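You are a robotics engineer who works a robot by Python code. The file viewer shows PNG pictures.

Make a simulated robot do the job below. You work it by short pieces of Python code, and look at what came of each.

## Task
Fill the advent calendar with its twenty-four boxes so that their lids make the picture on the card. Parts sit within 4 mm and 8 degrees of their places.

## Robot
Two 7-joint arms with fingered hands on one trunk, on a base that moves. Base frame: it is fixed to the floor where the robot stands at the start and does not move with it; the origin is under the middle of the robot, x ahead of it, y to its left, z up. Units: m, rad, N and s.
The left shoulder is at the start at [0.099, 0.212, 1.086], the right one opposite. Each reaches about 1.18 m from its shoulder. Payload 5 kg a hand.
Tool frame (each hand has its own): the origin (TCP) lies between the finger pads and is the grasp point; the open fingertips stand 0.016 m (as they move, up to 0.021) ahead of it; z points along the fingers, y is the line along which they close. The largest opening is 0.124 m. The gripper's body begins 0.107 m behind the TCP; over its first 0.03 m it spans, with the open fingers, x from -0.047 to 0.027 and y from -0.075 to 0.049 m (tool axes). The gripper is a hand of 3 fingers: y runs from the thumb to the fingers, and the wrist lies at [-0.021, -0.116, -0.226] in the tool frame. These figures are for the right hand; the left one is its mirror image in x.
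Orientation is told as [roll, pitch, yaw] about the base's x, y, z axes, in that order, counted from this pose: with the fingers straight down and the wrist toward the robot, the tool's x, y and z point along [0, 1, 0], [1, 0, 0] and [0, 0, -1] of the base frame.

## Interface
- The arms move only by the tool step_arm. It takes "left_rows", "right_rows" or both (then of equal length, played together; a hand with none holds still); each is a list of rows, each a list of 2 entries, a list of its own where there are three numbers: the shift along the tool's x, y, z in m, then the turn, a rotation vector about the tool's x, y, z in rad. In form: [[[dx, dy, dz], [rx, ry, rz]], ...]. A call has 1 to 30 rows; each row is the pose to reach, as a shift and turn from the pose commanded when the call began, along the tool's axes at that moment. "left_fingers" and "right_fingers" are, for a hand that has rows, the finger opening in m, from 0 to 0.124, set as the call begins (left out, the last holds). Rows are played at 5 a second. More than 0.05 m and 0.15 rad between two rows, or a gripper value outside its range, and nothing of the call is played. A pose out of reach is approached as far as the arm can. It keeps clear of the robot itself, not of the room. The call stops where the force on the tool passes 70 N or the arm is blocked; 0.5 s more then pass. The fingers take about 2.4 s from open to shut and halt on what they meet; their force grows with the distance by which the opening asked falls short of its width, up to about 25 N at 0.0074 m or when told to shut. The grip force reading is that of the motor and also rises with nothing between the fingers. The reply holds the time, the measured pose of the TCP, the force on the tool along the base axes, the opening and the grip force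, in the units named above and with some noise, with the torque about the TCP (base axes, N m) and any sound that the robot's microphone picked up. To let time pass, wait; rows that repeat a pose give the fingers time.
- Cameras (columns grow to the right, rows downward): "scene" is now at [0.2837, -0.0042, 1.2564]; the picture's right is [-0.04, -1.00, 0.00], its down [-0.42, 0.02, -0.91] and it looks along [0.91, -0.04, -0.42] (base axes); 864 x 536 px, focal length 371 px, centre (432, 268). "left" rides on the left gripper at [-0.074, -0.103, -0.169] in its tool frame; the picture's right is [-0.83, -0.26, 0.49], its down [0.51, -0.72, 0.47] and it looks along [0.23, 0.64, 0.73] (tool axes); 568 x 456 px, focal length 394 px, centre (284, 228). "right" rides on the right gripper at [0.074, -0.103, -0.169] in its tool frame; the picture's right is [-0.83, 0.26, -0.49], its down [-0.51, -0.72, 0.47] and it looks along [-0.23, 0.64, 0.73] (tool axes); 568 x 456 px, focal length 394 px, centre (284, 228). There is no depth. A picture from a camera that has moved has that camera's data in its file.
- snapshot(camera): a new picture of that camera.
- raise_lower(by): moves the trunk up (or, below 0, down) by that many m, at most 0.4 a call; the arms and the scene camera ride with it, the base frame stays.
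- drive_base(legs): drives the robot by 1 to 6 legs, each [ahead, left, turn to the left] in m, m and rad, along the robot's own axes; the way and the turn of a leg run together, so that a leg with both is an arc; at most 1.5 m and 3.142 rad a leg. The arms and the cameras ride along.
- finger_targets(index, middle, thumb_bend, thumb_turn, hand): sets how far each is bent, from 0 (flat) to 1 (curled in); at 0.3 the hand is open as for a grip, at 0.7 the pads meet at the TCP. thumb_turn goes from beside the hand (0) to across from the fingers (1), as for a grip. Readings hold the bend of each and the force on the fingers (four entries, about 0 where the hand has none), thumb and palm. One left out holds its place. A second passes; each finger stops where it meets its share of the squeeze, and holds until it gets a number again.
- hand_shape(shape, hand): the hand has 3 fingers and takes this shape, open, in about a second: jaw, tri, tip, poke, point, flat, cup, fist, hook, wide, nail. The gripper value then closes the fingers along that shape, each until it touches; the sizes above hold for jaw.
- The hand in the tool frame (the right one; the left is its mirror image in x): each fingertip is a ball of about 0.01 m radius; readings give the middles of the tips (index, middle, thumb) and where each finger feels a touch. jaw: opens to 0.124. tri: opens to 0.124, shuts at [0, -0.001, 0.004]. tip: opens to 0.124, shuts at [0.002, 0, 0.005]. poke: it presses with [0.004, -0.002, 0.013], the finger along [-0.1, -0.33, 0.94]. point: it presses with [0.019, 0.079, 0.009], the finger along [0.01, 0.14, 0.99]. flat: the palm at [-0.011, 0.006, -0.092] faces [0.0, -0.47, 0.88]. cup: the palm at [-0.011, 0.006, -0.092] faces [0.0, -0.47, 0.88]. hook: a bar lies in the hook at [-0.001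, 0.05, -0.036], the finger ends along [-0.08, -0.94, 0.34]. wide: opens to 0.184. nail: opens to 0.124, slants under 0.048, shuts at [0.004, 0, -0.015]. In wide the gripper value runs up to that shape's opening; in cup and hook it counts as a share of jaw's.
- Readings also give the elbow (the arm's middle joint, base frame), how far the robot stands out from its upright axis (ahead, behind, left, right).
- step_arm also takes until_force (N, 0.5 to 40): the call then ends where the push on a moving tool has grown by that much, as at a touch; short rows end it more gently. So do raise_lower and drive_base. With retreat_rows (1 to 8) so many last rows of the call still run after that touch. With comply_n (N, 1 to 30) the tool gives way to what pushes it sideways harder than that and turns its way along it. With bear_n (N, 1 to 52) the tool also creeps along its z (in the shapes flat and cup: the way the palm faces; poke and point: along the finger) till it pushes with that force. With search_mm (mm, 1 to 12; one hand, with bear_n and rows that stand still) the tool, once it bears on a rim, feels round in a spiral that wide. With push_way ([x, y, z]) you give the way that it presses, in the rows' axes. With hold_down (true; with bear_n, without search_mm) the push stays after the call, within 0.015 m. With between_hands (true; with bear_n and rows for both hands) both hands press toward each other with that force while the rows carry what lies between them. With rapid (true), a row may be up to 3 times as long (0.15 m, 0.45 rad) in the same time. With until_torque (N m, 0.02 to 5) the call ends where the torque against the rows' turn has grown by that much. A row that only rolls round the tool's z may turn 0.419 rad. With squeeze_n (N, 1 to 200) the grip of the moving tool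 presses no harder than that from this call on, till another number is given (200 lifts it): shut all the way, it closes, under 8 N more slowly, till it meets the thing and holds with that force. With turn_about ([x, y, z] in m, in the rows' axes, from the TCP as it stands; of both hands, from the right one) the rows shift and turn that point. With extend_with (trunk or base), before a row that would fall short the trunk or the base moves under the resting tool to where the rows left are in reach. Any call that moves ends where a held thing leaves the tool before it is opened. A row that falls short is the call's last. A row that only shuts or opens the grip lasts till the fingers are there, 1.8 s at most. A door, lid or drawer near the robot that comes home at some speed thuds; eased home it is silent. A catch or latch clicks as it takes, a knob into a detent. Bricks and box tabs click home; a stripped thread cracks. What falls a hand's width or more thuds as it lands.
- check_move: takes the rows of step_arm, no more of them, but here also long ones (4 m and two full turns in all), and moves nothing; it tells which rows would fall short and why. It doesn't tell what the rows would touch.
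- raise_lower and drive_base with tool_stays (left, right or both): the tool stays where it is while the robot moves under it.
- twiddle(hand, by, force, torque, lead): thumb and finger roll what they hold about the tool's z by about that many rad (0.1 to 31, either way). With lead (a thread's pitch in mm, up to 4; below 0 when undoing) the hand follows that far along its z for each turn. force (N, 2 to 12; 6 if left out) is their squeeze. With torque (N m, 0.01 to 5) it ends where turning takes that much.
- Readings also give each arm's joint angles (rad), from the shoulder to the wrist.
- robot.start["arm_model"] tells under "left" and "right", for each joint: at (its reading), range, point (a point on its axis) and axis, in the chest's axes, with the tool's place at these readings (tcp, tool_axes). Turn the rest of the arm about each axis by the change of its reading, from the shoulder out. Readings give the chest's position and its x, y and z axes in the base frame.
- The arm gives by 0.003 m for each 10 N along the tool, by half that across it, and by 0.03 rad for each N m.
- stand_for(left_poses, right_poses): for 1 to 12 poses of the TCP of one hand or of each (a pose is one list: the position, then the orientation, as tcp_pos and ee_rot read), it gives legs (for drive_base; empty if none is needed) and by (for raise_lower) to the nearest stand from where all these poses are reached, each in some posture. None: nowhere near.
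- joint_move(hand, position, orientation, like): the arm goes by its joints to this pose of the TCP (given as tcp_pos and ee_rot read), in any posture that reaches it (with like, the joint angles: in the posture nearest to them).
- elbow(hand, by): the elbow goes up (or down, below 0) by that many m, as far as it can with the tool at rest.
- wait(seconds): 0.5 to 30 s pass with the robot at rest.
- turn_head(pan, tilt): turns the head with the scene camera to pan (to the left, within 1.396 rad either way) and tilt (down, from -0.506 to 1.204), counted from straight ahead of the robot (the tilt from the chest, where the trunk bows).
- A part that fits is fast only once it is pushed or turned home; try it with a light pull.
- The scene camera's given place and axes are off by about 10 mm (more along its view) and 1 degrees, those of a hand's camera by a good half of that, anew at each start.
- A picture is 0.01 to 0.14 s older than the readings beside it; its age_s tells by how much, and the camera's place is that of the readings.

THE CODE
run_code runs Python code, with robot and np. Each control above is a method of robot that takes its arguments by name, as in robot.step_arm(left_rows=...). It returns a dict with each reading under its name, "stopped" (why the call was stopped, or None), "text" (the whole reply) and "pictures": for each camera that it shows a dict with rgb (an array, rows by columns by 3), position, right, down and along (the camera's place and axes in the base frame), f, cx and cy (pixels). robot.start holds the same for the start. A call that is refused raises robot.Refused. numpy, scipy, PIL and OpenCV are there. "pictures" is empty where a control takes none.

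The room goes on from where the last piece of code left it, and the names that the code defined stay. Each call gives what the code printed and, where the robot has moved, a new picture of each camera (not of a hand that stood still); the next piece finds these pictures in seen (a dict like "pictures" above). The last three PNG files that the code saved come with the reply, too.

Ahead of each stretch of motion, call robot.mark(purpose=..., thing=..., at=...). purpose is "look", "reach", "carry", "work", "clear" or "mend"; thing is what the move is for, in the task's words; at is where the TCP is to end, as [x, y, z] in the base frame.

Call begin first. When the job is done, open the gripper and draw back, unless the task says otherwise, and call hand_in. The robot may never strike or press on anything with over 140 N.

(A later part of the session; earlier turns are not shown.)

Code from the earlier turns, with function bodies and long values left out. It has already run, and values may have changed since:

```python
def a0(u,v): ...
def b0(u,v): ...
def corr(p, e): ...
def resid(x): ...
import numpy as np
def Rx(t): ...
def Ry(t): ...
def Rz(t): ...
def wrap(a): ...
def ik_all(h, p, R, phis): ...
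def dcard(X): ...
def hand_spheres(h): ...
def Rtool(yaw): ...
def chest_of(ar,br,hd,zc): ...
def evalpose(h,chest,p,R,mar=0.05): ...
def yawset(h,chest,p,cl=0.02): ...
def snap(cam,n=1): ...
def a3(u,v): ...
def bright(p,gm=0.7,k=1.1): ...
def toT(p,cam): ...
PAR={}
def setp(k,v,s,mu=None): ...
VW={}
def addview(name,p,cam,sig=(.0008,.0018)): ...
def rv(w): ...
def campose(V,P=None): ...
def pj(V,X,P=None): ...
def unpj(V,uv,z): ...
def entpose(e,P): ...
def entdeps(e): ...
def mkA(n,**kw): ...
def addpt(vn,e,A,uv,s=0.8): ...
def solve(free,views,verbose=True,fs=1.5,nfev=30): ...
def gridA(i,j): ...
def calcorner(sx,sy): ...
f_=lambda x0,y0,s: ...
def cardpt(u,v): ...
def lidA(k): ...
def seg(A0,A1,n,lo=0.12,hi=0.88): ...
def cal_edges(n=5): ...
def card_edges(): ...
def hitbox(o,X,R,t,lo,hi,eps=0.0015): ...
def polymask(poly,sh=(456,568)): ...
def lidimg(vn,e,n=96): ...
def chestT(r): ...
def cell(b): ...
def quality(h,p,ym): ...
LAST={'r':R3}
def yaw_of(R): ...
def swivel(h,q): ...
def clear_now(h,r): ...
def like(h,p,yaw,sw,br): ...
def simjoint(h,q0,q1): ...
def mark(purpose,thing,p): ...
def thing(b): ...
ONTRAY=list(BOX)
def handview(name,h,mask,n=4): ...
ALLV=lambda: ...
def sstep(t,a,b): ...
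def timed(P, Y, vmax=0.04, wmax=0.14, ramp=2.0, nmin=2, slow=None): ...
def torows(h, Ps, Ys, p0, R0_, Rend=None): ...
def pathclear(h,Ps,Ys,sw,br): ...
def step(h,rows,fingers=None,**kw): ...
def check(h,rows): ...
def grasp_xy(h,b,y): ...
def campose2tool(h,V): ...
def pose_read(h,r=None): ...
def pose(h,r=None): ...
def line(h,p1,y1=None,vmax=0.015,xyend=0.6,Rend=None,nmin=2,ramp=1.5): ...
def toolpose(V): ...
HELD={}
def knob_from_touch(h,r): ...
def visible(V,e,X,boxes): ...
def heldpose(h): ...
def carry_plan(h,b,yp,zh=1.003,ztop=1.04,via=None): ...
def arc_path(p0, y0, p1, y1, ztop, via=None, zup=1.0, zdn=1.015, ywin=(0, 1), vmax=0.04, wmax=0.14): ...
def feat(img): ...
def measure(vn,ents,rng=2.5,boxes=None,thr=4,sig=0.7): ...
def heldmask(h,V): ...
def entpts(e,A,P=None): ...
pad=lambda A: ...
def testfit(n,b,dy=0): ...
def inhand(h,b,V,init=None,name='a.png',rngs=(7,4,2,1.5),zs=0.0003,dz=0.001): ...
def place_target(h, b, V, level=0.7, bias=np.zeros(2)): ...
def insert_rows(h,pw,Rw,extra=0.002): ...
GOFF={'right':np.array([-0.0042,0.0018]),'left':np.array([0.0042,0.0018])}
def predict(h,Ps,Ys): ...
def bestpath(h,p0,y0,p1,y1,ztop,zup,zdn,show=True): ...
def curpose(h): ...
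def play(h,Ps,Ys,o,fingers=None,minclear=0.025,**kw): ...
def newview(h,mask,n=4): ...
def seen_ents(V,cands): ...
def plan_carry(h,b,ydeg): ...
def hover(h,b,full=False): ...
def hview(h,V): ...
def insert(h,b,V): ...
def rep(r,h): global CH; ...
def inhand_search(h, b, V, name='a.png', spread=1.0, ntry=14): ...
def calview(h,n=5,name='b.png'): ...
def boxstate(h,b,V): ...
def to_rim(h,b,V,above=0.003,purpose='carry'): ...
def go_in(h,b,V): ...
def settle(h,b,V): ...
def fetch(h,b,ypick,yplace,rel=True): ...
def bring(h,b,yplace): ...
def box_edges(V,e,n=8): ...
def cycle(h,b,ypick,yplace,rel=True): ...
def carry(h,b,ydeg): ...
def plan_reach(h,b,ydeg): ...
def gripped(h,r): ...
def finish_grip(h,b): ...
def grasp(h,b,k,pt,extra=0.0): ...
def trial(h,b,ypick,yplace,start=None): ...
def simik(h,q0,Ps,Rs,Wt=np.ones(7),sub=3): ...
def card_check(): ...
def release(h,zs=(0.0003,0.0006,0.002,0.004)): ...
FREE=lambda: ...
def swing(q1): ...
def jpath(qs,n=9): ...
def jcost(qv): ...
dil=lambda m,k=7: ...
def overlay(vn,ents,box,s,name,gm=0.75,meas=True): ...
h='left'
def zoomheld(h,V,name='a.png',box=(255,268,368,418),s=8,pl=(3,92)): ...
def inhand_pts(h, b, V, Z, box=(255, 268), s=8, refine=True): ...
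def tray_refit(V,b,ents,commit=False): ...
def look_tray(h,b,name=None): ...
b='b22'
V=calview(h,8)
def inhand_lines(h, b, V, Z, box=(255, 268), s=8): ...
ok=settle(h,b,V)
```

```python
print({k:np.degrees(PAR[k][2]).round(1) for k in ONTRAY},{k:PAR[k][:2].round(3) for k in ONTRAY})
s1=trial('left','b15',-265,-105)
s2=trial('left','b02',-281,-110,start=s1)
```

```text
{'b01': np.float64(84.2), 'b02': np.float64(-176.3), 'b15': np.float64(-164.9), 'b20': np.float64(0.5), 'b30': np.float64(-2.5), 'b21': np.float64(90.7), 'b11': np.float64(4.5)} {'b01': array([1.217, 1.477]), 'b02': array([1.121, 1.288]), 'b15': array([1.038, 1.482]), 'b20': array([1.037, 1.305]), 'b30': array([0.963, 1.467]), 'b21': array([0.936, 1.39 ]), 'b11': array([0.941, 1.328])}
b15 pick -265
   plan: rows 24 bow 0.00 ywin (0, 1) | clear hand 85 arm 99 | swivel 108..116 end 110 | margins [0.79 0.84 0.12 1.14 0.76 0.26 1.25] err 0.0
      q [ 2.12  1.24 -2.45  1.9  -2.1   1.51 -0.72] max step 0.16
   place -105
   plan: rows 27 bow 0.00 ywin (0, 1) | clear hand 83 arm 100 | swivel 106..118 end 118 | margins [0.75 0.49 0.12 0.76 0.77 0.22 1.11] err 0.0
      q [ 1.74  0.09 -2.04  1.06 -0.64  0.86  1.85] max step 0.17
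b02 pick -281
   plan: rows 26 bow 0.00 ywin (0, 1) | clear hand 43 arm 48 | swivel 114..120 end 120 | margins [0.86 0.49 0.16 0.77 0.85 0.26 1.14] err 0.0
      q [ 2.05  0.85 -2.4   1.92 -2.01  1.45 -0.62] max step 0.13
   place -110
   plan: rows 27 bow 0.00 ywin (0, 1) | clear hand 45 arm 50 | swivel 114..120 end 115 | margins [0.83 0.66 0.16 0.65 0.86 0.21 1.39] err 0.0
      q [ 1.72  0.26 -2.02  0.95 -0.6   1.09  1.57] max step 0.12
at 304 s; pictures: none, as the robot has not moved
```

```python
for yp in (-250,-240):
    s1b=trial('left','b15',yp,yp+160)
print('----')
for yp in (-268,-255,-240,-225):
    trial('left','b02',yp,yp+171,start=s1)
```

```text
b15 pick -250
   plan: rows 22 bow 0.00 ywin (0, 1) | clear hand 86 arm 99 | swivel 109..116 end 111 | margins [0.83 0.84 0.17 1.14 0.92 0.25 1.25] err 0.0
      q [ 2.07  1.19 -2.4   1.82 -1.94  1.58 -0.54] max step 0.16
   place -90
   plan: rows 27 bow 0.00 ywin (0, 1) | clear hand 82 arm 109 | swivel 107..124 end 123 | margins [0.8  0.52 0.17 0.9  0.92 0.21 0.83] err 0.0
      q [ 1.81  0.12 -2.14  1.2  -0.66  0.62  2.13] max step 0.16
b15 pick -240
   plan: rows 21 bow 0.00 ywin (0, 1) | clear hand 86 arm 99 | swivel 109..116 end 112 | margins [0.86 0.84 0.2  1.14 1.02 0.24 1.25] err 0.0
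      q [ 2.04  1.16 -2.37  1.76 -1.84  1.62 -0.43] max step 0.15
   place -80
   plan: rows 27 bow 0.00 ywin (0, 1) | clear hand 83 arm 112 | swivel 108..130 end 129 | margins [0.83 0.51 0.2  0.98 1.02 0.2  0.63] err 0.0
      q [ 1.87  0.11 -2.23  1.28 -0.67  0.46  2.34] max step 0.16
----
b02 pick -268
   plan: rows 24 bow 0.00 ywin (0, 1) | clear hand 58 arm 63 | swivel 114..120 end 120 | margins [0.9  0.49 0.21 0.77 0.98 0.26 1.14] err 0.0
      q [ 2.01  0.82 -2.36  1.85 -1.88  1.52 -0.48] max step 0.13
   place -97
   plan: rows 27 bow 0.00 ywin (0, 1) | clear hand 59 arm 64 | swivel 114..120 end 117 | margins [0.86 0.71 0.21 0.75 0.99 0.22 1.18] err 0.0
      q [ 1.75  0.31 -2.07  1.08 -0.61  0.89  1.78] max step 0.13
b02 pick -255
   plan: rows 23 bow 0.00 ywin (0, 1) | clear hand 80 arm 84 | swivel 114..119 end 119 | margins [0.93 0.49 0.25 0.77 1.11 0.26 1.14] err 0.0
      q [ 1.98  0.8  -2.32  1.77 -1.75  1.58 -0.35] max step 0.13
   place -84
   plan: rows 27 bow 0.00 ywin (0, 1) | clear hand 81 arm 86 | swivel 113..121 end 120 | margins [0.9  0.75 0.25 0.81 1.12 0.22 0.95] err 0.0
      q [ 1.81  0.35 -2.14  1.2  -0.63  0.68  2.01] max step 0.14
b02 pick -240
   plan: rows 21 bow 0.00 ywin (0, 1) | clear hand 110 arm 106 | swivel 114..118 end 118 | margins [0.97 0.49 0.29 0.77 1.26 0.26 1.14] err 0.0
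      q [ 1.94  0.78 -2.28  1.68 -1.61  1.64 -0.19] max step 0.13
   place -69
   plan: rows 27 bow 0.00 ywin (0, 1) | clear hand 111 arm 112 | swivel 113..128 end 128 | margins [0.94 0.74 0.28 0.88 1.26 0.22 0.65] err 0.0
      q [ 1.9   0.34 -2.28  1.32 -0.66  0.44  2.32] max step 0.16
b02 pick -225
   plan: rows 20 bow 0.00 ywin (0, 1) | clear hand 116 arm 106 | swivel 113..118 end 117 | margins [1.   0.49 0.33 0.77 1.4  0.25 1.14] err 0.0
      q [ 1.91  0.77 -2.24  1.59 -1.47  1.67 -0.04] max step 0.13
   place -54
   plan: rows 27 bow 0.00 ywin (0, 1) | clear hand 117 arm 125 | swivel 112..141 end 141 | margins [0.85 0.65 0.07 0.94 1.4  0.22 0.31] err 0.0
      q [ 2.02  0.25 -2.5   1.42 -0.66  0.2   2.68] max step 0.19
at 304 s; pictures: none, as the robot has not moved
```

```python
b='b15'
V,ok=cycle('left',b,-257,-97)
```

```text
plan: rows 23 bow 0.00 ywin (0, 1) | clear hand 86 arm 99 | swivel 108..116 end 111 | margins [0.81 0.84 0.14 1.14 0.84 0.25 1.25] err 0.0
   check: every row is in reach
t306.5 left stop: - p [1.1724 0.8805 0.9685] yaw -110.5 tilt [ 1.   -1.82] F [-0.2, -0.3, 0.2] w 0.0368 g 0.0
   q [1.803, 0.461, -2.066, 1.457, -0.707, 0.833, 1.719] swivel 115 clear hand 89 arm 93 chest z 1.372 {}
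   plan: rows 22 bow 0.00 ywin (0, 1) | clear hand 85 arm 103 | swivel 108..116 end 111 | margins [0.81 0.84 0.14 1.15 0.84 0.25 1.25] err 0.0
   check: every row is in reach
t311.4 left stop: - p [1.0419 1.4845 0.9616] yaw -256.8 tilt [0.18 0.04] F [0.2, 0.1, -0.5] w 0.0368 g 0.1
   q [1.941, 1.271, -2.206, 1.862, -2.073, 1.623, -0.667] swivel 105 clear hand 208 arm 213 chest z 1.371 {}
   view l85 shift [ 0.7  0.4 -0.2] knob in tool [ 4.9 -1.4] TCP over lid 19.3 med 0.49 out 0.09
   refit b15 knob [ 4.9 -1.4] -> [ 4.8 -1.5] z 961.4->960.9 med 0.49->0.54 out 0.09->0.06 n 53 d [-0.4 -0.2 -0.8]
t313.3 left stop: - p [1.0413 1.4785 0.9587] yaw -256.8 tilt [ 0.1  -0.03] F [0.1, -0.1, -0.1] w 0.0037 g 6.9
   q [1.936, 1.265, -2.204, 1.866, -2.072, 1.621, -0.654] swivel 105 clear hand 202 arm 207 chest z 1.370 {'left_touch': [[-0.0025, 0.0049, 0.0045], [0.0098, 0.0051, 0.0048], [0.0016, -0.0052, 0.0045]]}
   fingers [3.6, 3.3, 0.0, 0.0, 6.5, 0.0]
   place yaw -97
   plan: rows 25 bow 0.00 ywin (0, 1) | clear hand 81 arm 112 | swivel 101..111 end 111 | margins [0.94 0.58 0.37 0.9  0.8  0.11 0.85] err 0.0
   check: every row is in reach
t319.4 left stop: - p [1.2234 0.7107 0.999 ] yaw -97.9 tilt [-0.26 -1.49] F [0.4, -0.1, 0.0] w 0.0028 g 6.9
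   q [1.752, 0.18, -1.936, 1.206, -0.819, 0.794, 2.096] swivel 111 clear hand 114 arm 111 chest z 1.373 {'left_touch': [[-0.0022, 0.0041, 0.0043], [0.0086, 0.0059, 0.0049], [0.0007, -0.0052, 0.0041]]}
   target [1.2274 0.7117 1.0035] fingers [4.2, 4.0, 0.0, 0.0, 5.6, 0.0]
   view l86 shift [0.4 0.5 0.8] [ 0.08 -0.01  0.03] n 165 med 0.24 out 0.05
   in hand: xy [1.4 3.7] bottom [0.6 3.6] (touch [1.2 3.5] ) z -16.0 yaw 95.9 (was 96.8) tilt [-0.1  1.3] score 0.51 agree 12/14 spread 0.3 n 67 med 0.22 out 0.07
   bottom vs cell [-4.4 -1.  10.5] lowest 10.3 yaw -1.5 tilt [0.1 0.1] least gap -3.3
fit ok True
   move [ 4.2  0.6 -7.2] turn [ 0.3  0.2 -1.5]
t320.5 left stop: - p [1.2289 0.7119 0.9937] yaw -96.2 tilt [ 0.08 -0.94] F [0.1, -0.7, -0.3] w 0.0028 g 6.6
   q [1.751, 0.175, -1.95, 1.197, -0.826, 0.773, 2.119] swivel 112 clear hand 115 arm 109 chest z 1.373 {'left_touch': [[-0.0023, 0.0049, 0.0043], [0.0089, 0.0058, 0.0056], [0.0006, -0.0045, 0.0041]]}
   view l87 shift [-0.   0.5 -1.1] [0.06 0.02 0.06] n 159 med 0.18 out 0.05
   bottom vs cell [0.9 0.8 3.3] lowest 3.1 yaw 0.2 tilt [-0.1 -0.4] least gap 0.7
t323.0 left stop: - p [1.2276 0.712  0.9636] yaw -96.1 tilt [-0.02 -0.96] F [0.5, 0.3, -0.7] w 0.0028 g 7.2
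   q [1.712, 0.164, -1.958, 1.175, -0.834, 0.754, 2.096] swivel 112 clear hand 118 arm 88 chest z 1.373 {'left_touch': [[-0.003, 0.0052, 0.004], [0.0096, 0.0061, 0.0046], [0.0013, -0.0047, 0.0039]]}
   view l88 shift [-0.4 -0.6 -0.8] [ 0.08 -0.03 -0.1 ] n 144 med 0.18 out 0.06
   shift asked [-0.8 -0.5] lid vs cell mm [-0.8 -0.4 -0.2]
SEATED b15
at 323 s; pictures: scene, left, b.png, a.png, c.png
```

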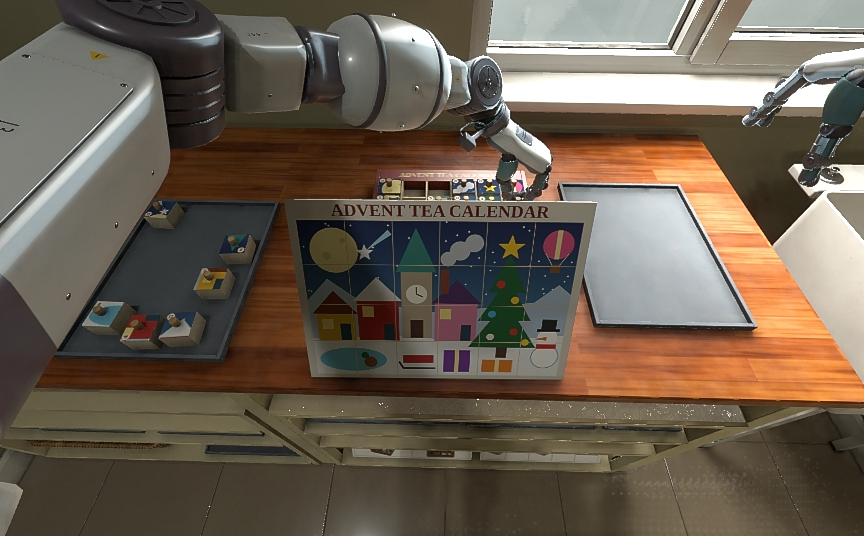

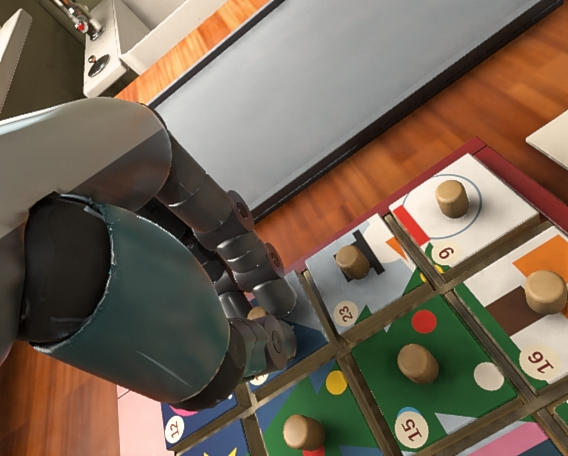

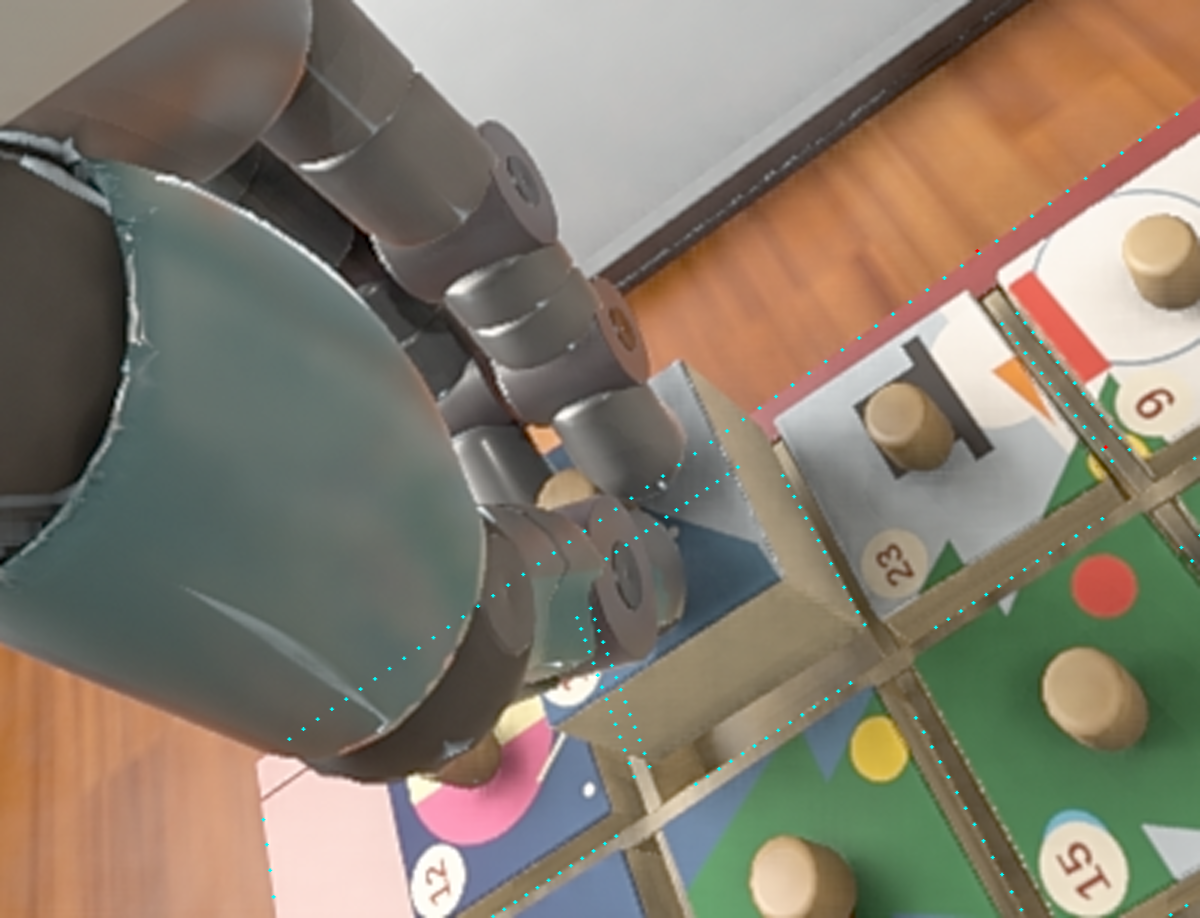

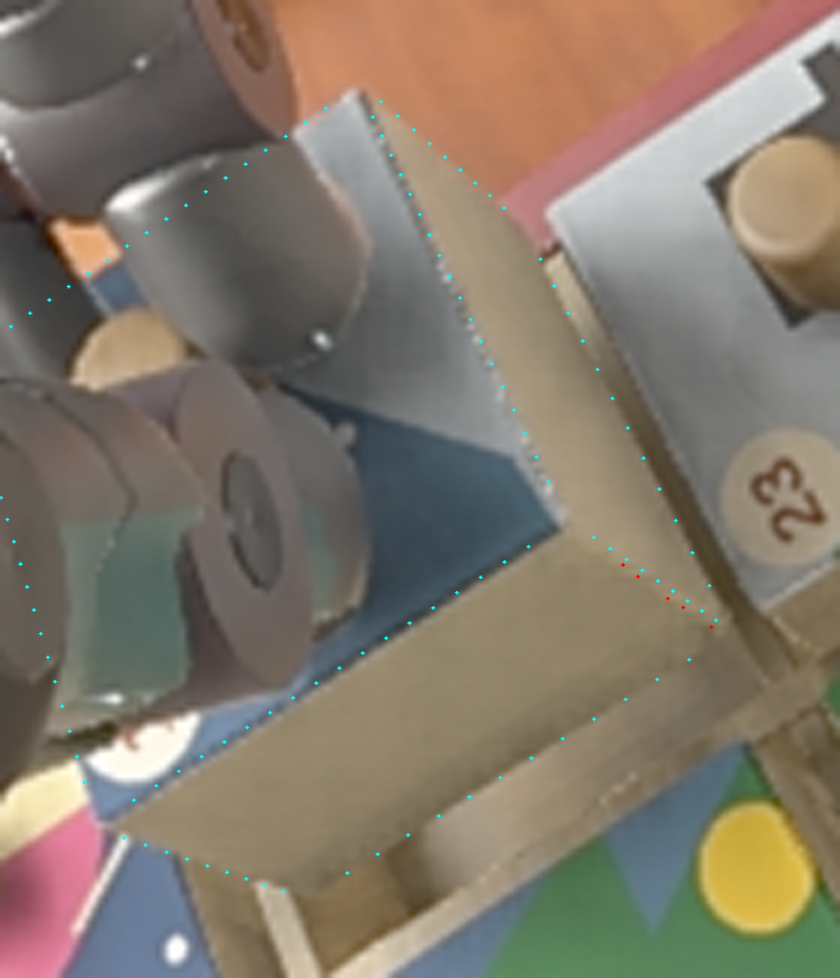

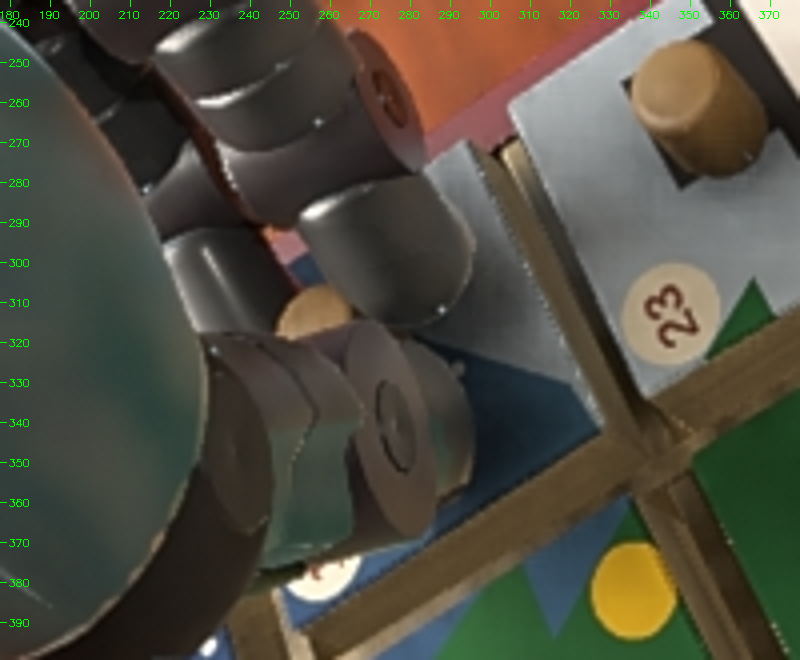

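```python
for yp in (-257,-248):
    s2=trial('left','b02',yp,yp+171)
s3=trial('left','b20',-108,-114,start=s2)
```

```text
b02 pick -257
   plan: rows 24 bow 0.00 ywin (0, 1) | clear hand 76 arm 81 | swivel 106..113 end 113 | margins [1.02 0.56 0.37 0.87 1.03 0.18 0.89] err 0.0
      q [ 1.9   0.85 -2.19  1.78 -1.83  1.65 -0.38] max step 0.15
   place -86
   plan: rows 27 bow 0.00 ywin (0, 1) | clear hand 78 arm 83 | swivel 106..113 end 111 | margins [0.98 0.78 0.38 0.81 1.04 0.15 0.89] err 0.0
      q [ 1.73  0.38 -1.98  1.18 -0.81  0.77  2.06] max step 0.15
b02 pick -248
   plan: rows 23 bow 0.00 ywin (0, 1) | clear hand 93 arm 95 | swivel 106..113 end 113 | margins [1.04 0.56 0.4  0.87 1.12 0.18 0.89] err 0.0
      q [ 1.88  0.83 -2.16  1.73 -1.75  1.69 -0.29] max step 0.15
   place -77
   plan: rows 27 bow 0.00 ywin (0, 1) | clear hand 95 arm 97 | swivel 106..115 end 115 | margins [1.01 0.8  0.4  0.85 1.12 0.15 0.7 ] err 0.0
      q [ 1.77  0.39 -2.05  1.26 -0.85  0.63  2.26] max step 0.17
b20 pick -108
   plan: rows 18 bow 0.00 ywin (0, 1) | clear hand 76 arm 113 | swivel 101..115 end 104 | margins [1.07 0.8  0.48 0.97 1.98 0.8  0.72] err 0.0
      q [ 1.83  1.24 -2.08  1.68 -0.88  1.16  1.4 ] max step 0.07
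   place -114
   plan: rows 16 bow 0.00 ywin (0, 1) | clear hand 78 arm 113 | swivel 100..109 end 109 | margins [1.04 1.02 0.49 1.14 1.98 0.77 1.31] err 0.0
      q [ 1.74  0.61 -1.97  1.44 -0.8   1.02  1.63] max step 0.07
at 323 s; pictures: none, as the robot has not moved
```

```python
b='b02'
V,ok=cycle('left',b,-257,-86)
```

```text
plan: rows 24 bow 0.00 ywin (0, 1) | clear hand 76 arm 81 | swivel 106..113 end 113 | margins [1.02 0.56 0.37 0.87 1.03 0.18 0.89] err 0.0
   check: every row is in reach
t325.3 left stop: - p [1.2274 0.7114 0.9666] yaw -96.1 tilt [-0.01 -1.05] F [0.8, 0.0, 0.2] w 0.0362 g 0.1
   q [1.716, 0.166, -1.957, 1.176, -0.834, 0.756, 2.1] swivel 112 clear hand 117 arm 89 chest z 1.373 {}
   plan: rows 24 bow 0.00 ywin (0, 1) | clear hand 76 arm 81 | swivel 106..113 end 113 | margins [1.02 0.56 0.37 0.87 1.03 0.18 0.88] err 0.0
   check: every row is in reach
t330.6 left stop: - p [1.1253 1.2881 0.9609] yaw -257.3 tilt [0.08 0.28] F [-0.4, -0.7, -0.1] w 0.0362 g 0.1
   q [1.887, 0.85, -2.183, 1.78, -1.841, 1.66, -0.393] swivel 113 clear hand 76 arm 80 chest z 1.373 {}
   view l89 shift [ 0.6  0.9 -1.1] knob in tool [ 4.8 -0.4] TCP over lid 17.7 med 0.83 out 0.15
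   refit b02 knob [ 4.8 -0.4] -> [ 5.  -0.3] z 959.7->960.0 med 0.83->0.70 out 0.15->0.20 n 55 d [-0.6 -0.2 -1.5]
t332.4 left stop: - p [1.1247 1.2847 0.9597] yaw -257.2 tilt [0.   0.26] F [0.3, 0.7, 0.5] w 0.0023 g 7.3
   q [1.885, 0.848, -2.182, 1.782, -1.84, 1.662, -0.387] swivel 113 clear hand 74 arm 78 chest z 1.373 {'left_touch': [[-0.0034, 0.0038, 0.0052], [0.0075, 0.0029, 0.0051], [0.0014, -0.0067, 0.0041]]}
t332.9 left stop: - p [1.1248 1.2848 0.9594] yaw -257.2 tilt [-0.01  0.27] F [-0.2, -0.8, 0.1] w 0.0021 g 7.3
   q [1.885, 0.848, -2.183, 1.782, -1.84, 1.662, -0.387] swivel 113 clear hand 74 arm 78 chest z 1.373 {'left_touch': [[-0.0016, 0.007, 0.006], [0.0072, 0.0031, 0.0044], [0.0, -0.0041, 0.0035]]}
   fingers [4.2, 2.6, 0.0, 0.1, 6.1, 0.1]
   place yaw -85
   plan: rows 26 bow 0.00 ywin (0, 1) | clear hand 76 arm 81 | swivel 105..113 end 111 | margins [1.   0.81 0.39 0.82 1.03 0.14 0.86] err 0.0
   check: every row is in reach
t338.7 left stop: - p [1.2844 0.8786 1.004 ] yaw -84.8 tilt [ 0.07 -1.73] F [0.3, 0.0, -1.0] w 0.0022 g 6.5
   q [1.805, 0.408, -2.023, 1.246, -0.733, 0.747, 2.07] swivel 114 clear hand 150 arm 132 chest z 1.372 {'left_touch': [[-0.0029, 0.0054, 0.0036], [0.008, 0.0042, 0.004], [0.0011, -0.0048, 0.0025]]}
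   target [1.2844 0.8781 1.0035] fingers [6.3, 4.5, 0.1, 0.0, 4.8, 0.0]
   view l90 shift [ 1.1 -0.1  1.3] [ 0.08 -0.03  0.06] n 375 med 0.21 out 0.05
   in hand: xy [1.4 2.4] bottom [-0.2  3. ] (touch [1.5 2.2] ) z -16.6 yaw 81.9 (was 84.4) tilt [-0.6  2.7] score 0.57 agree 13/14 spread 0.0 n 69 med 0.25 out 0.00
   bottom vs cell [-0.2  0.2 15.4] lowest 14.6 yaw -2.4 tilt [-0.9 -1. ] least gap 0.5
fit ok True
   move [  0.8   0.3 -12. ] turn [-0.6 -0.7 -2.4]
t339.8 left stop: - p [1.2852 0.8799 0.9934] yaw -82.2 tilt [-0.26 -2.38] F [0.2, 0.0, -0.6] w 0.0025 g 6.9
   q [1.792, 0.412, -2.03, 1.25, -0.733, 0.709, 2.098] swivel 114 clear hand 147 arm 123 chest z 1.372 {'left_touch': [[-0.0025, 0.0054, 0.0041], [0.0087, 0.0039, 0.0041], [0.0012, -0.0028, 0.0034]]}
   view l91 shift [ 1.  -1.2 -0.9] [ 0.09 -0.07 -0.02] n 352 med 0.23 out 0.07
   bottom vs cell [ 0.2 -0.   2.6] lowest 2.2 yaw 0.2 tilt [-0.4 -0.4] least gap 1.5
t342.3 left stop: - p [1.2845 0.8793 0.9631] yaw -82.3 tilt [-0.27 -2.47] F [0.0, 0.4, 1.7] w 0.0021 g 7.0
   q [1.749, 0.403, -2.028, 1.225, -0.737, 0.691, 2.07] swivel 114 clear hand 150 arm 107 chest z 1.372 {'left_touch': [[-0.0026, 0.006, 0.0038], [0.0087, 0.0027, 0.0047], [0.0007, -0.0033, 0.004]]}
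   view l92 shift [ 1.  -0.7  0.1] [ 0.1  -0.04  0.13] n 320 med 0.31 out 0.08
   shift asked [0.1 0.1] lid vs cell mm [-0.7 -0.4 -0.2]
SEATED b02
at 342 s; pictures: scene, left, b.png, a.png, c.png
```

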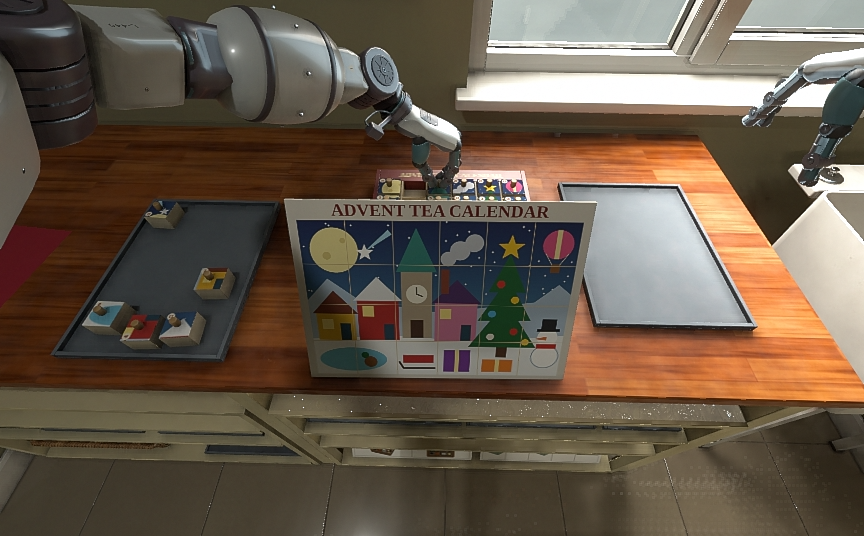

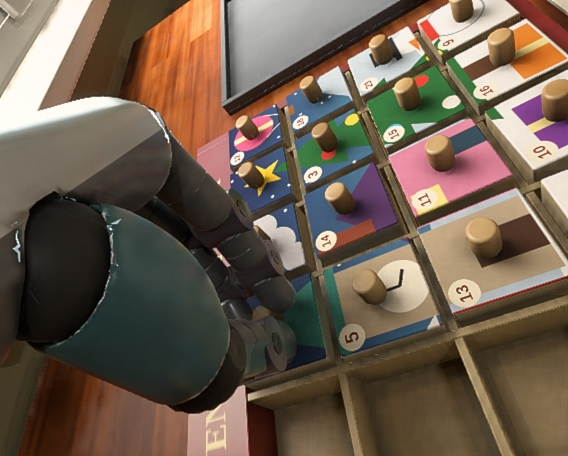

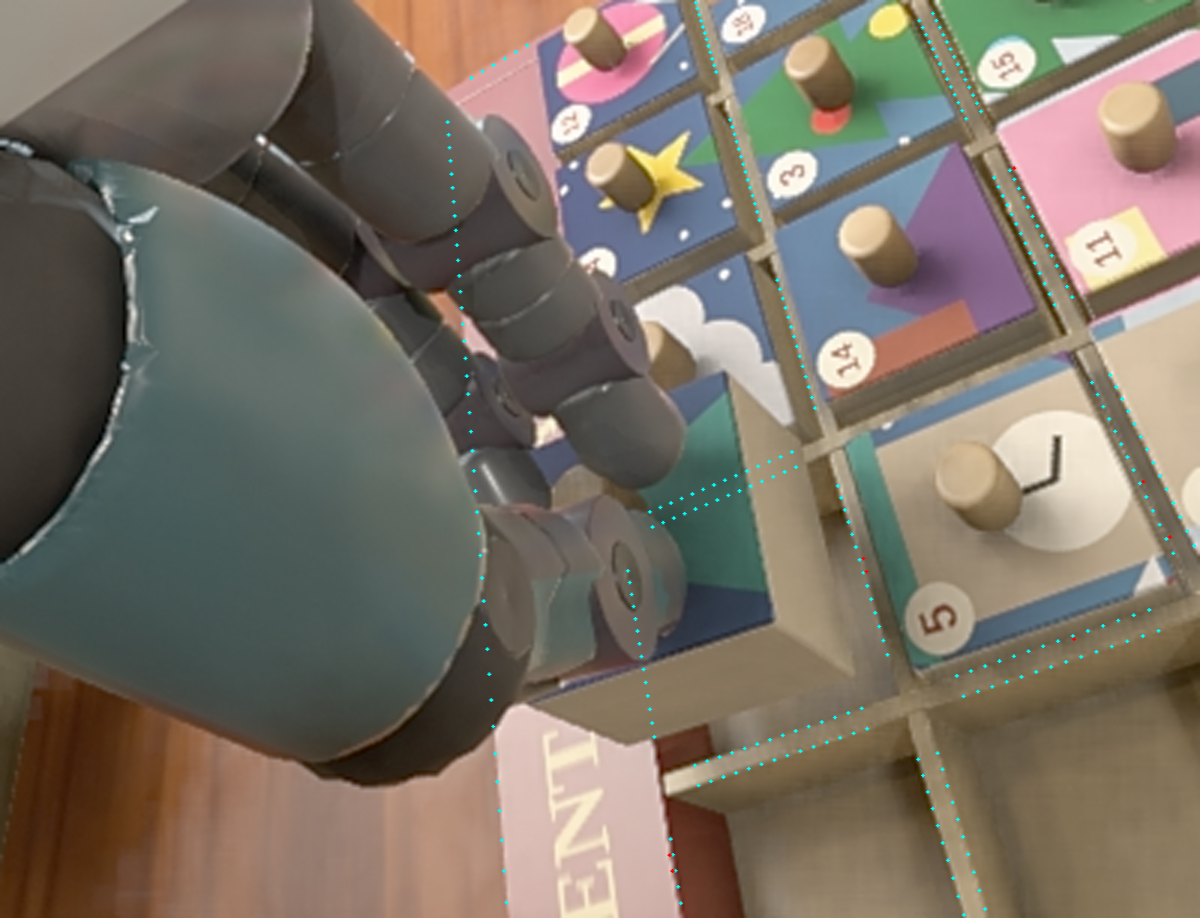

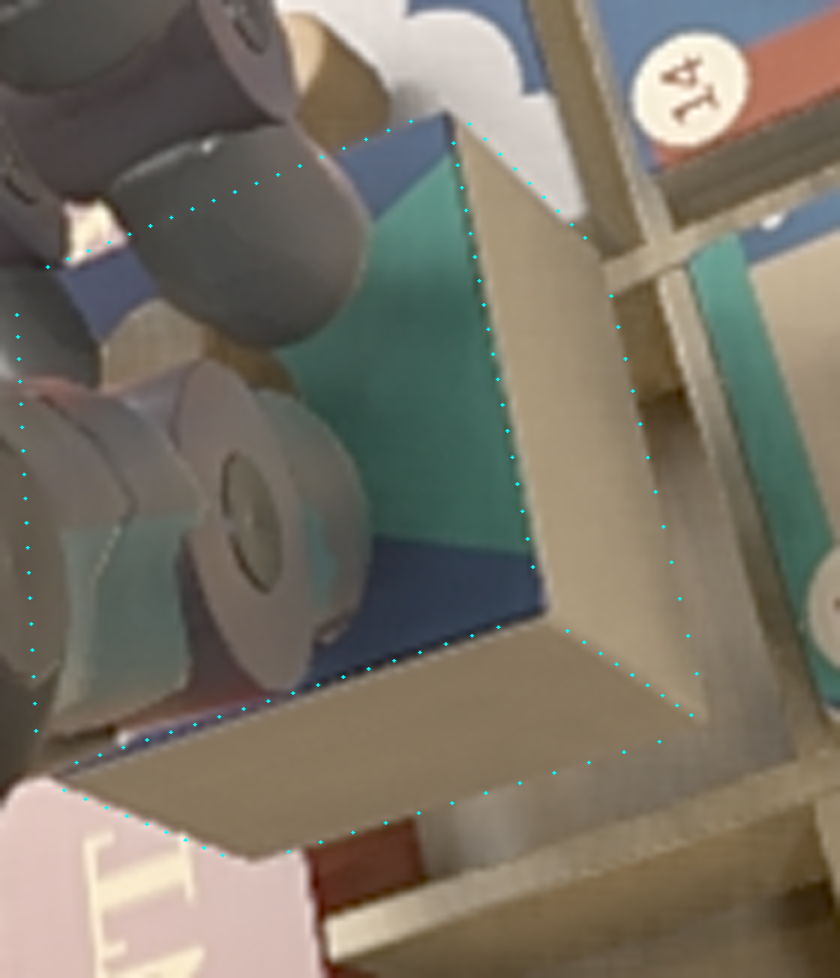

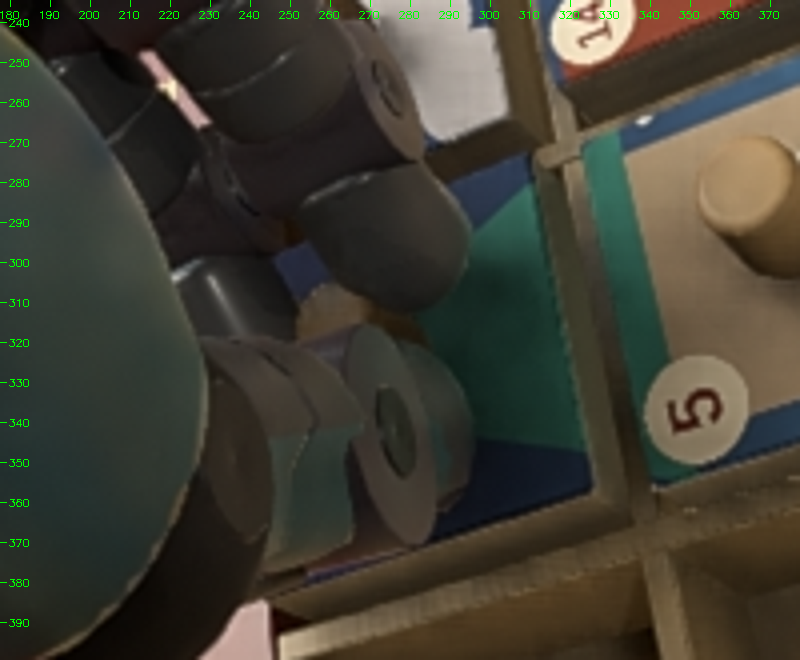

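```python
GOFF['left']=np.array([0.0036,0.0018])
s=trial('left','b20',-100,-105)
s=trial('left','b30',-112,-114,start=s)
s=trial('left','b11',-95,-105,start=s)
s4=s
s=trial('left','b21',-55,-150,start=s)
s5=s
s=trial('left','b01',-55,-144,start=s)
```

```text
b20 pick -100
   plan: rows 17 bow 0.00 ywin (0, 1) | clear hand 74 arm 115 | swivel 103..116 end 105 | margins [0.99 0.79 0.39 0.94 2.   0.9  0.87] err 0.0
      q [ 1.9   1.26 -2.17  1.71 -0.86  1.06  1.49] max step 0.08
   place -106
   plan: rows 16 bow 0.00 ywin (0, 1) | clear hand 81 arm 111 | swivel 101..111 end 111 | margins [0.96 1.03 0.4  1.18 1.99 0.86 1.22] err 0.0
      q [ 1.79  0.63 -2.04  1.48 -0.77  0.9   1.73] max step 0.07
b30 pick -112
   plan: rows 18 bow 0.00 ywin (0, 1) | clear hand 79 arm 114 | swivel 98..111 end 103 | margins [0.97 1.04 0.38 1.19 1.94 0.56 1.25] err 0.0
      q [ 1.93  1.44 -2.18  1.56 -0.91  1.39  1.1 ] max step 0.07
   place -114
   plan: rows 20 bow 0.05 ywin (0, 1) | clear hand 48 arm 86 | swivel 96..111 end 111 | margins [0.94 1.08 0.39 1.27 1.93 0.51 1.28] err 0.0
      q [ 1.8   0.68 -2.06  1.62 -0.81  0.93  1.67] max step 0.07
b11 pick -95
   plan: rows 15 bow 0.05 ywin (0.3, 1) | clear hand 48 arm 90 | swivel 97..111 end 100 | margins [0.93 1.03 0.34 1.32 1.86 0.89 1.31] err 0.0
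      q [ 1.98  1.51 -2.23  1.92 -1.    1.05  1.59] max step 0.09
   place -104
   plan: rows 19 bow 0.05 ywin (0, 1) | clear hand 68 arm 112 | swivel 95..111 end 111 | margins [0.9  0.88 0.35 0.98 1.86 0.85 1.2 ] err 0.0
      q [ 1.74  0.48 -1.99  1.28 -0.74  0.95  1.73] max step 0.09
b21 pick -55
   plan: rows 19 bow 0.00 ywin (0.3, 1) | clear hand 74 arm 117 | swivel 88..111 end 92 | margins [0.83 0.77 0.27 0.99 1.6  1.04 0.74] err 0.0
      q [ 2.11  1.77 -2.3   2.   -1.25  0.82  2.19] max step 0.11
   place -151
   plan: rows 20 bow 0.05 ywin (0, 1) | clear hand 63 arm 102 | swivel 86..113 end 113 | margins [0.8  0.76 0.29 0.92 1.6  0.58 0.75] err 0.0
      q [ 1.75  0.36 -2.01  1.22 -0.77  1.39  1.14] max step 0.12
b01 pick -55
   plan: rows 19 bow 0.00 ywin (0, 1) | clear hand 140 arm 107 | swivel 107..113 end 110 | margins [1.07 0.77 0.43 0.82 2.1  0.6  1.22] err 0.0
      q [ 1.79  1.12 -2.12  1.12 -0.6   0.9   1.73] max step 0.08
   place -144
   plan: rows 21 bow 0.00 ywin (0, 1) | clear hand 218 arm 81 | swivel 106..114 end 114 | margins [1.03 0.54 0.43 0.33 2.16 0.39 1.19] err 0.0
      q [ 1.66  0.14 -1.99  0.63 -0.7   1.59  1.  ] max step 0.10
at 342 s; pictures: none, as the robot has not moved
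```

```python
b='b20'
V,ok=cycle('left',b,-100,-106)
```

```text
plan: rows 17 bow 0.00 ywin (0, 1) | clear hand 74 arm 115 | swivel 103..116 end 105 | margins [0.99 0.79 0.39 0.94 2.   0.9  0.87] err 0.0
   check: every row is in reach
t344.5 left stop: - p [1.2865 0.879  0.9668] yaw -82.3 tilt [-0.24 -2.4 ] F [0.3, -0.2, 0.0] w 0.0379 g 0.2
   q [1.754, 0.403, -2.028, 1.225, -0.735, 0.696, 2.073] swivel 114 clear hand 152 arm 109 chest z 1.372 {}
   plan: rows 17 bow 0.00 ywin (0, 1) | clear hand 75 arm 117 | swivel 103..116 end 105 | margins [0.99 0.79 0.39 0.93 2.   0.9  0.87] err 0.0
   check: every row is in reach
t348.4 left stop: - p [1.032  1.3078 0.9618] yaw -99.8 tilt [-0.44 -0.16] F [1.4, 0.5, -0.4] w 0.0379 g 0.1
   q [1.894, 1.262, -2.168, 1.714, -0.855, 1.068, 1.494] swivel 106 clear hand 171 arm 269 chest z 1.373 {}
   view l93 shift [ 1.1 -0.2  1.2] knob in tool [4.6 1.4] TCP over lid 20.9 med 0.54 out 0.04
   refit b20 knob [4.6 1.4] -> [4.7 1.2] z 963.0->962.6 med 0.54->0.52 out 0.04->0.09 n 57 d [0.3 0.2 0.2]
t350.2 left stop: - p [1.0333 1.3073 0.9573] yaw -99.8 tilt [-0.39 -0.14] F [-0.1, -0.3, 0.1] w 0.003 g 6.5
   q [1.887, 1.258, -2.166, 1.705, -0.852, 1.065, 1.487] swivel 106 clear hand 172 arm 268 chest z 1.373 {'left_touch': [[-0.002, 0.0038, 0.0051], [0.0076, 0.0026, 0.005], [0.0006, -0.0078, 0.0039]]}
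t350.8 left stop: - p [1.0333 1.3075 0.9571] yaw -99.8 tilt [-0.38 -0.15] F [-0.5, 0.2, -0.3] w 0.0032 g 7.2
   q [1.887, 1.258, -2.166, 1.705, -0.852, 1.063, 1.487] swivel 106 clear hand 172 arm 269 chest z 1.373 {'left_touch': [[-0.0027, 0.0063, 0.0034], [0.0076, 0.0047, 0.0045], [-0.0004, -0.0041, 0.0033]]}
   fingers [3.2, 2.6, 0.0, 0.0, 5.7, 0.0]
   place yaw -106
   plan: rows 14 bow 0.00 ywin (0, 1) | clear hand 79 arm 128 | swivel 101..111 end 111 | margins [0.97 1.06 0.4  1.23 1.99 0.87 1.22] err 0.0
   check: every row is in reach
t354.1 left stop: - p [1.1739 0.9932 1.0033] yaw -105.8 tilt [-0.09 -1.03] F [-0.9, 0.9, 0.1] w 0.0026 g 7.4
   q [1.833, 0.667, -2.023, 1.529, -0.759, 0.932, 1.751] swivel 110 clear hand 81 arm 128 chest z 1.372 {'left_touch': [[-0.0026, 0.0046, 0.0034], [0.0093, 0.004, 0.0034], [0.0009, -0.0053, 0.004]]}
   target [1.174  0.9924 1.0035] fingers [3.7, 4.2, 0.1, 0.1, 6.0, 0.1]
   view l94 shift [-0.7 -0.2  1. ] [-0.05  0.18  0.  ] n 337 med 0.26 out 0.11
   in hand: xy [-0.2  3.1] bottom [-0.2  4. ] (touch [1.1 3.1] ) z -15.4 yaw 107.0 (was 105.5) tilt [-1.5 -0.3] score 0.54 agree 9/14 spread 0.1 n 75 med 0.26 out 0.08
   bottom vs cell [-1.   1.2 15.6] lowest 14.5 yaw 1.6 tilt [-1.2  1.4] least gap -0.1
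fit ok True
   move [  1.9  -2.4 -12.1] turn [ 1.  -1.3  1.6]
t355.2 left stop: - p [1.1754 0.9893 0.992 ] yaw -107.8 tilt [-0.99  0.22] F [0.0, 0.2, -0.5] w 0.0021 g 8.7
   q [1.822, 0.63, -2.04, 1.489, -0.747, 0.96, 1.721] swivel 111 clear hand 89 arm 125 chest z 1.372 {'left_touch': [[-0.004, 0.0058, 0.0054], [0.0087, 0.0043, 0.0051], [0.0009, -0.0036, 0.0042]]}
   view l95 shift [-0.2  0.3  0. ] [-0.01  0.07 -0.02] n 293 med 0.32 out 0.07
   bottom vs cell [ 0.3 -1.1  3.3] lowest 3.0 yaw -0.4 tilt [-0.4  0.1] least gap 0.5
t358.2 left stop: stopped in row 11 (left hand): the force on the tool changed by as much as  p [1.1745 0.9908 0.9626] yaw -107.8 tilt [-1.  0.] F [0.3, 0.0, -0.3] w 0.0023 g 8.3
   q [1.78, 0.621, -2.04, 1.464, -0.756, 0.941, 1.695] swivel 111 clear hand 92 arm 112 chest z 1.372 {'left_touch': [[-0.0028, 0.0048, 0.0041], [0.0093, 0.0028, 0.0032], [0.0009, -0.0053, 0.0028]]}
   view l96 shift [ 0.8 -0.1 -0.7] [-0.02  0.07 -0.02] n 243 med 0.26 out 0.05
   shift asked [-0.1  1. ] lid vs cell mm [ 0.1 -0.1 -0.4]
SEATED b20
at 358 s; pictures: scene, left, b.png, a.png, c.png
```

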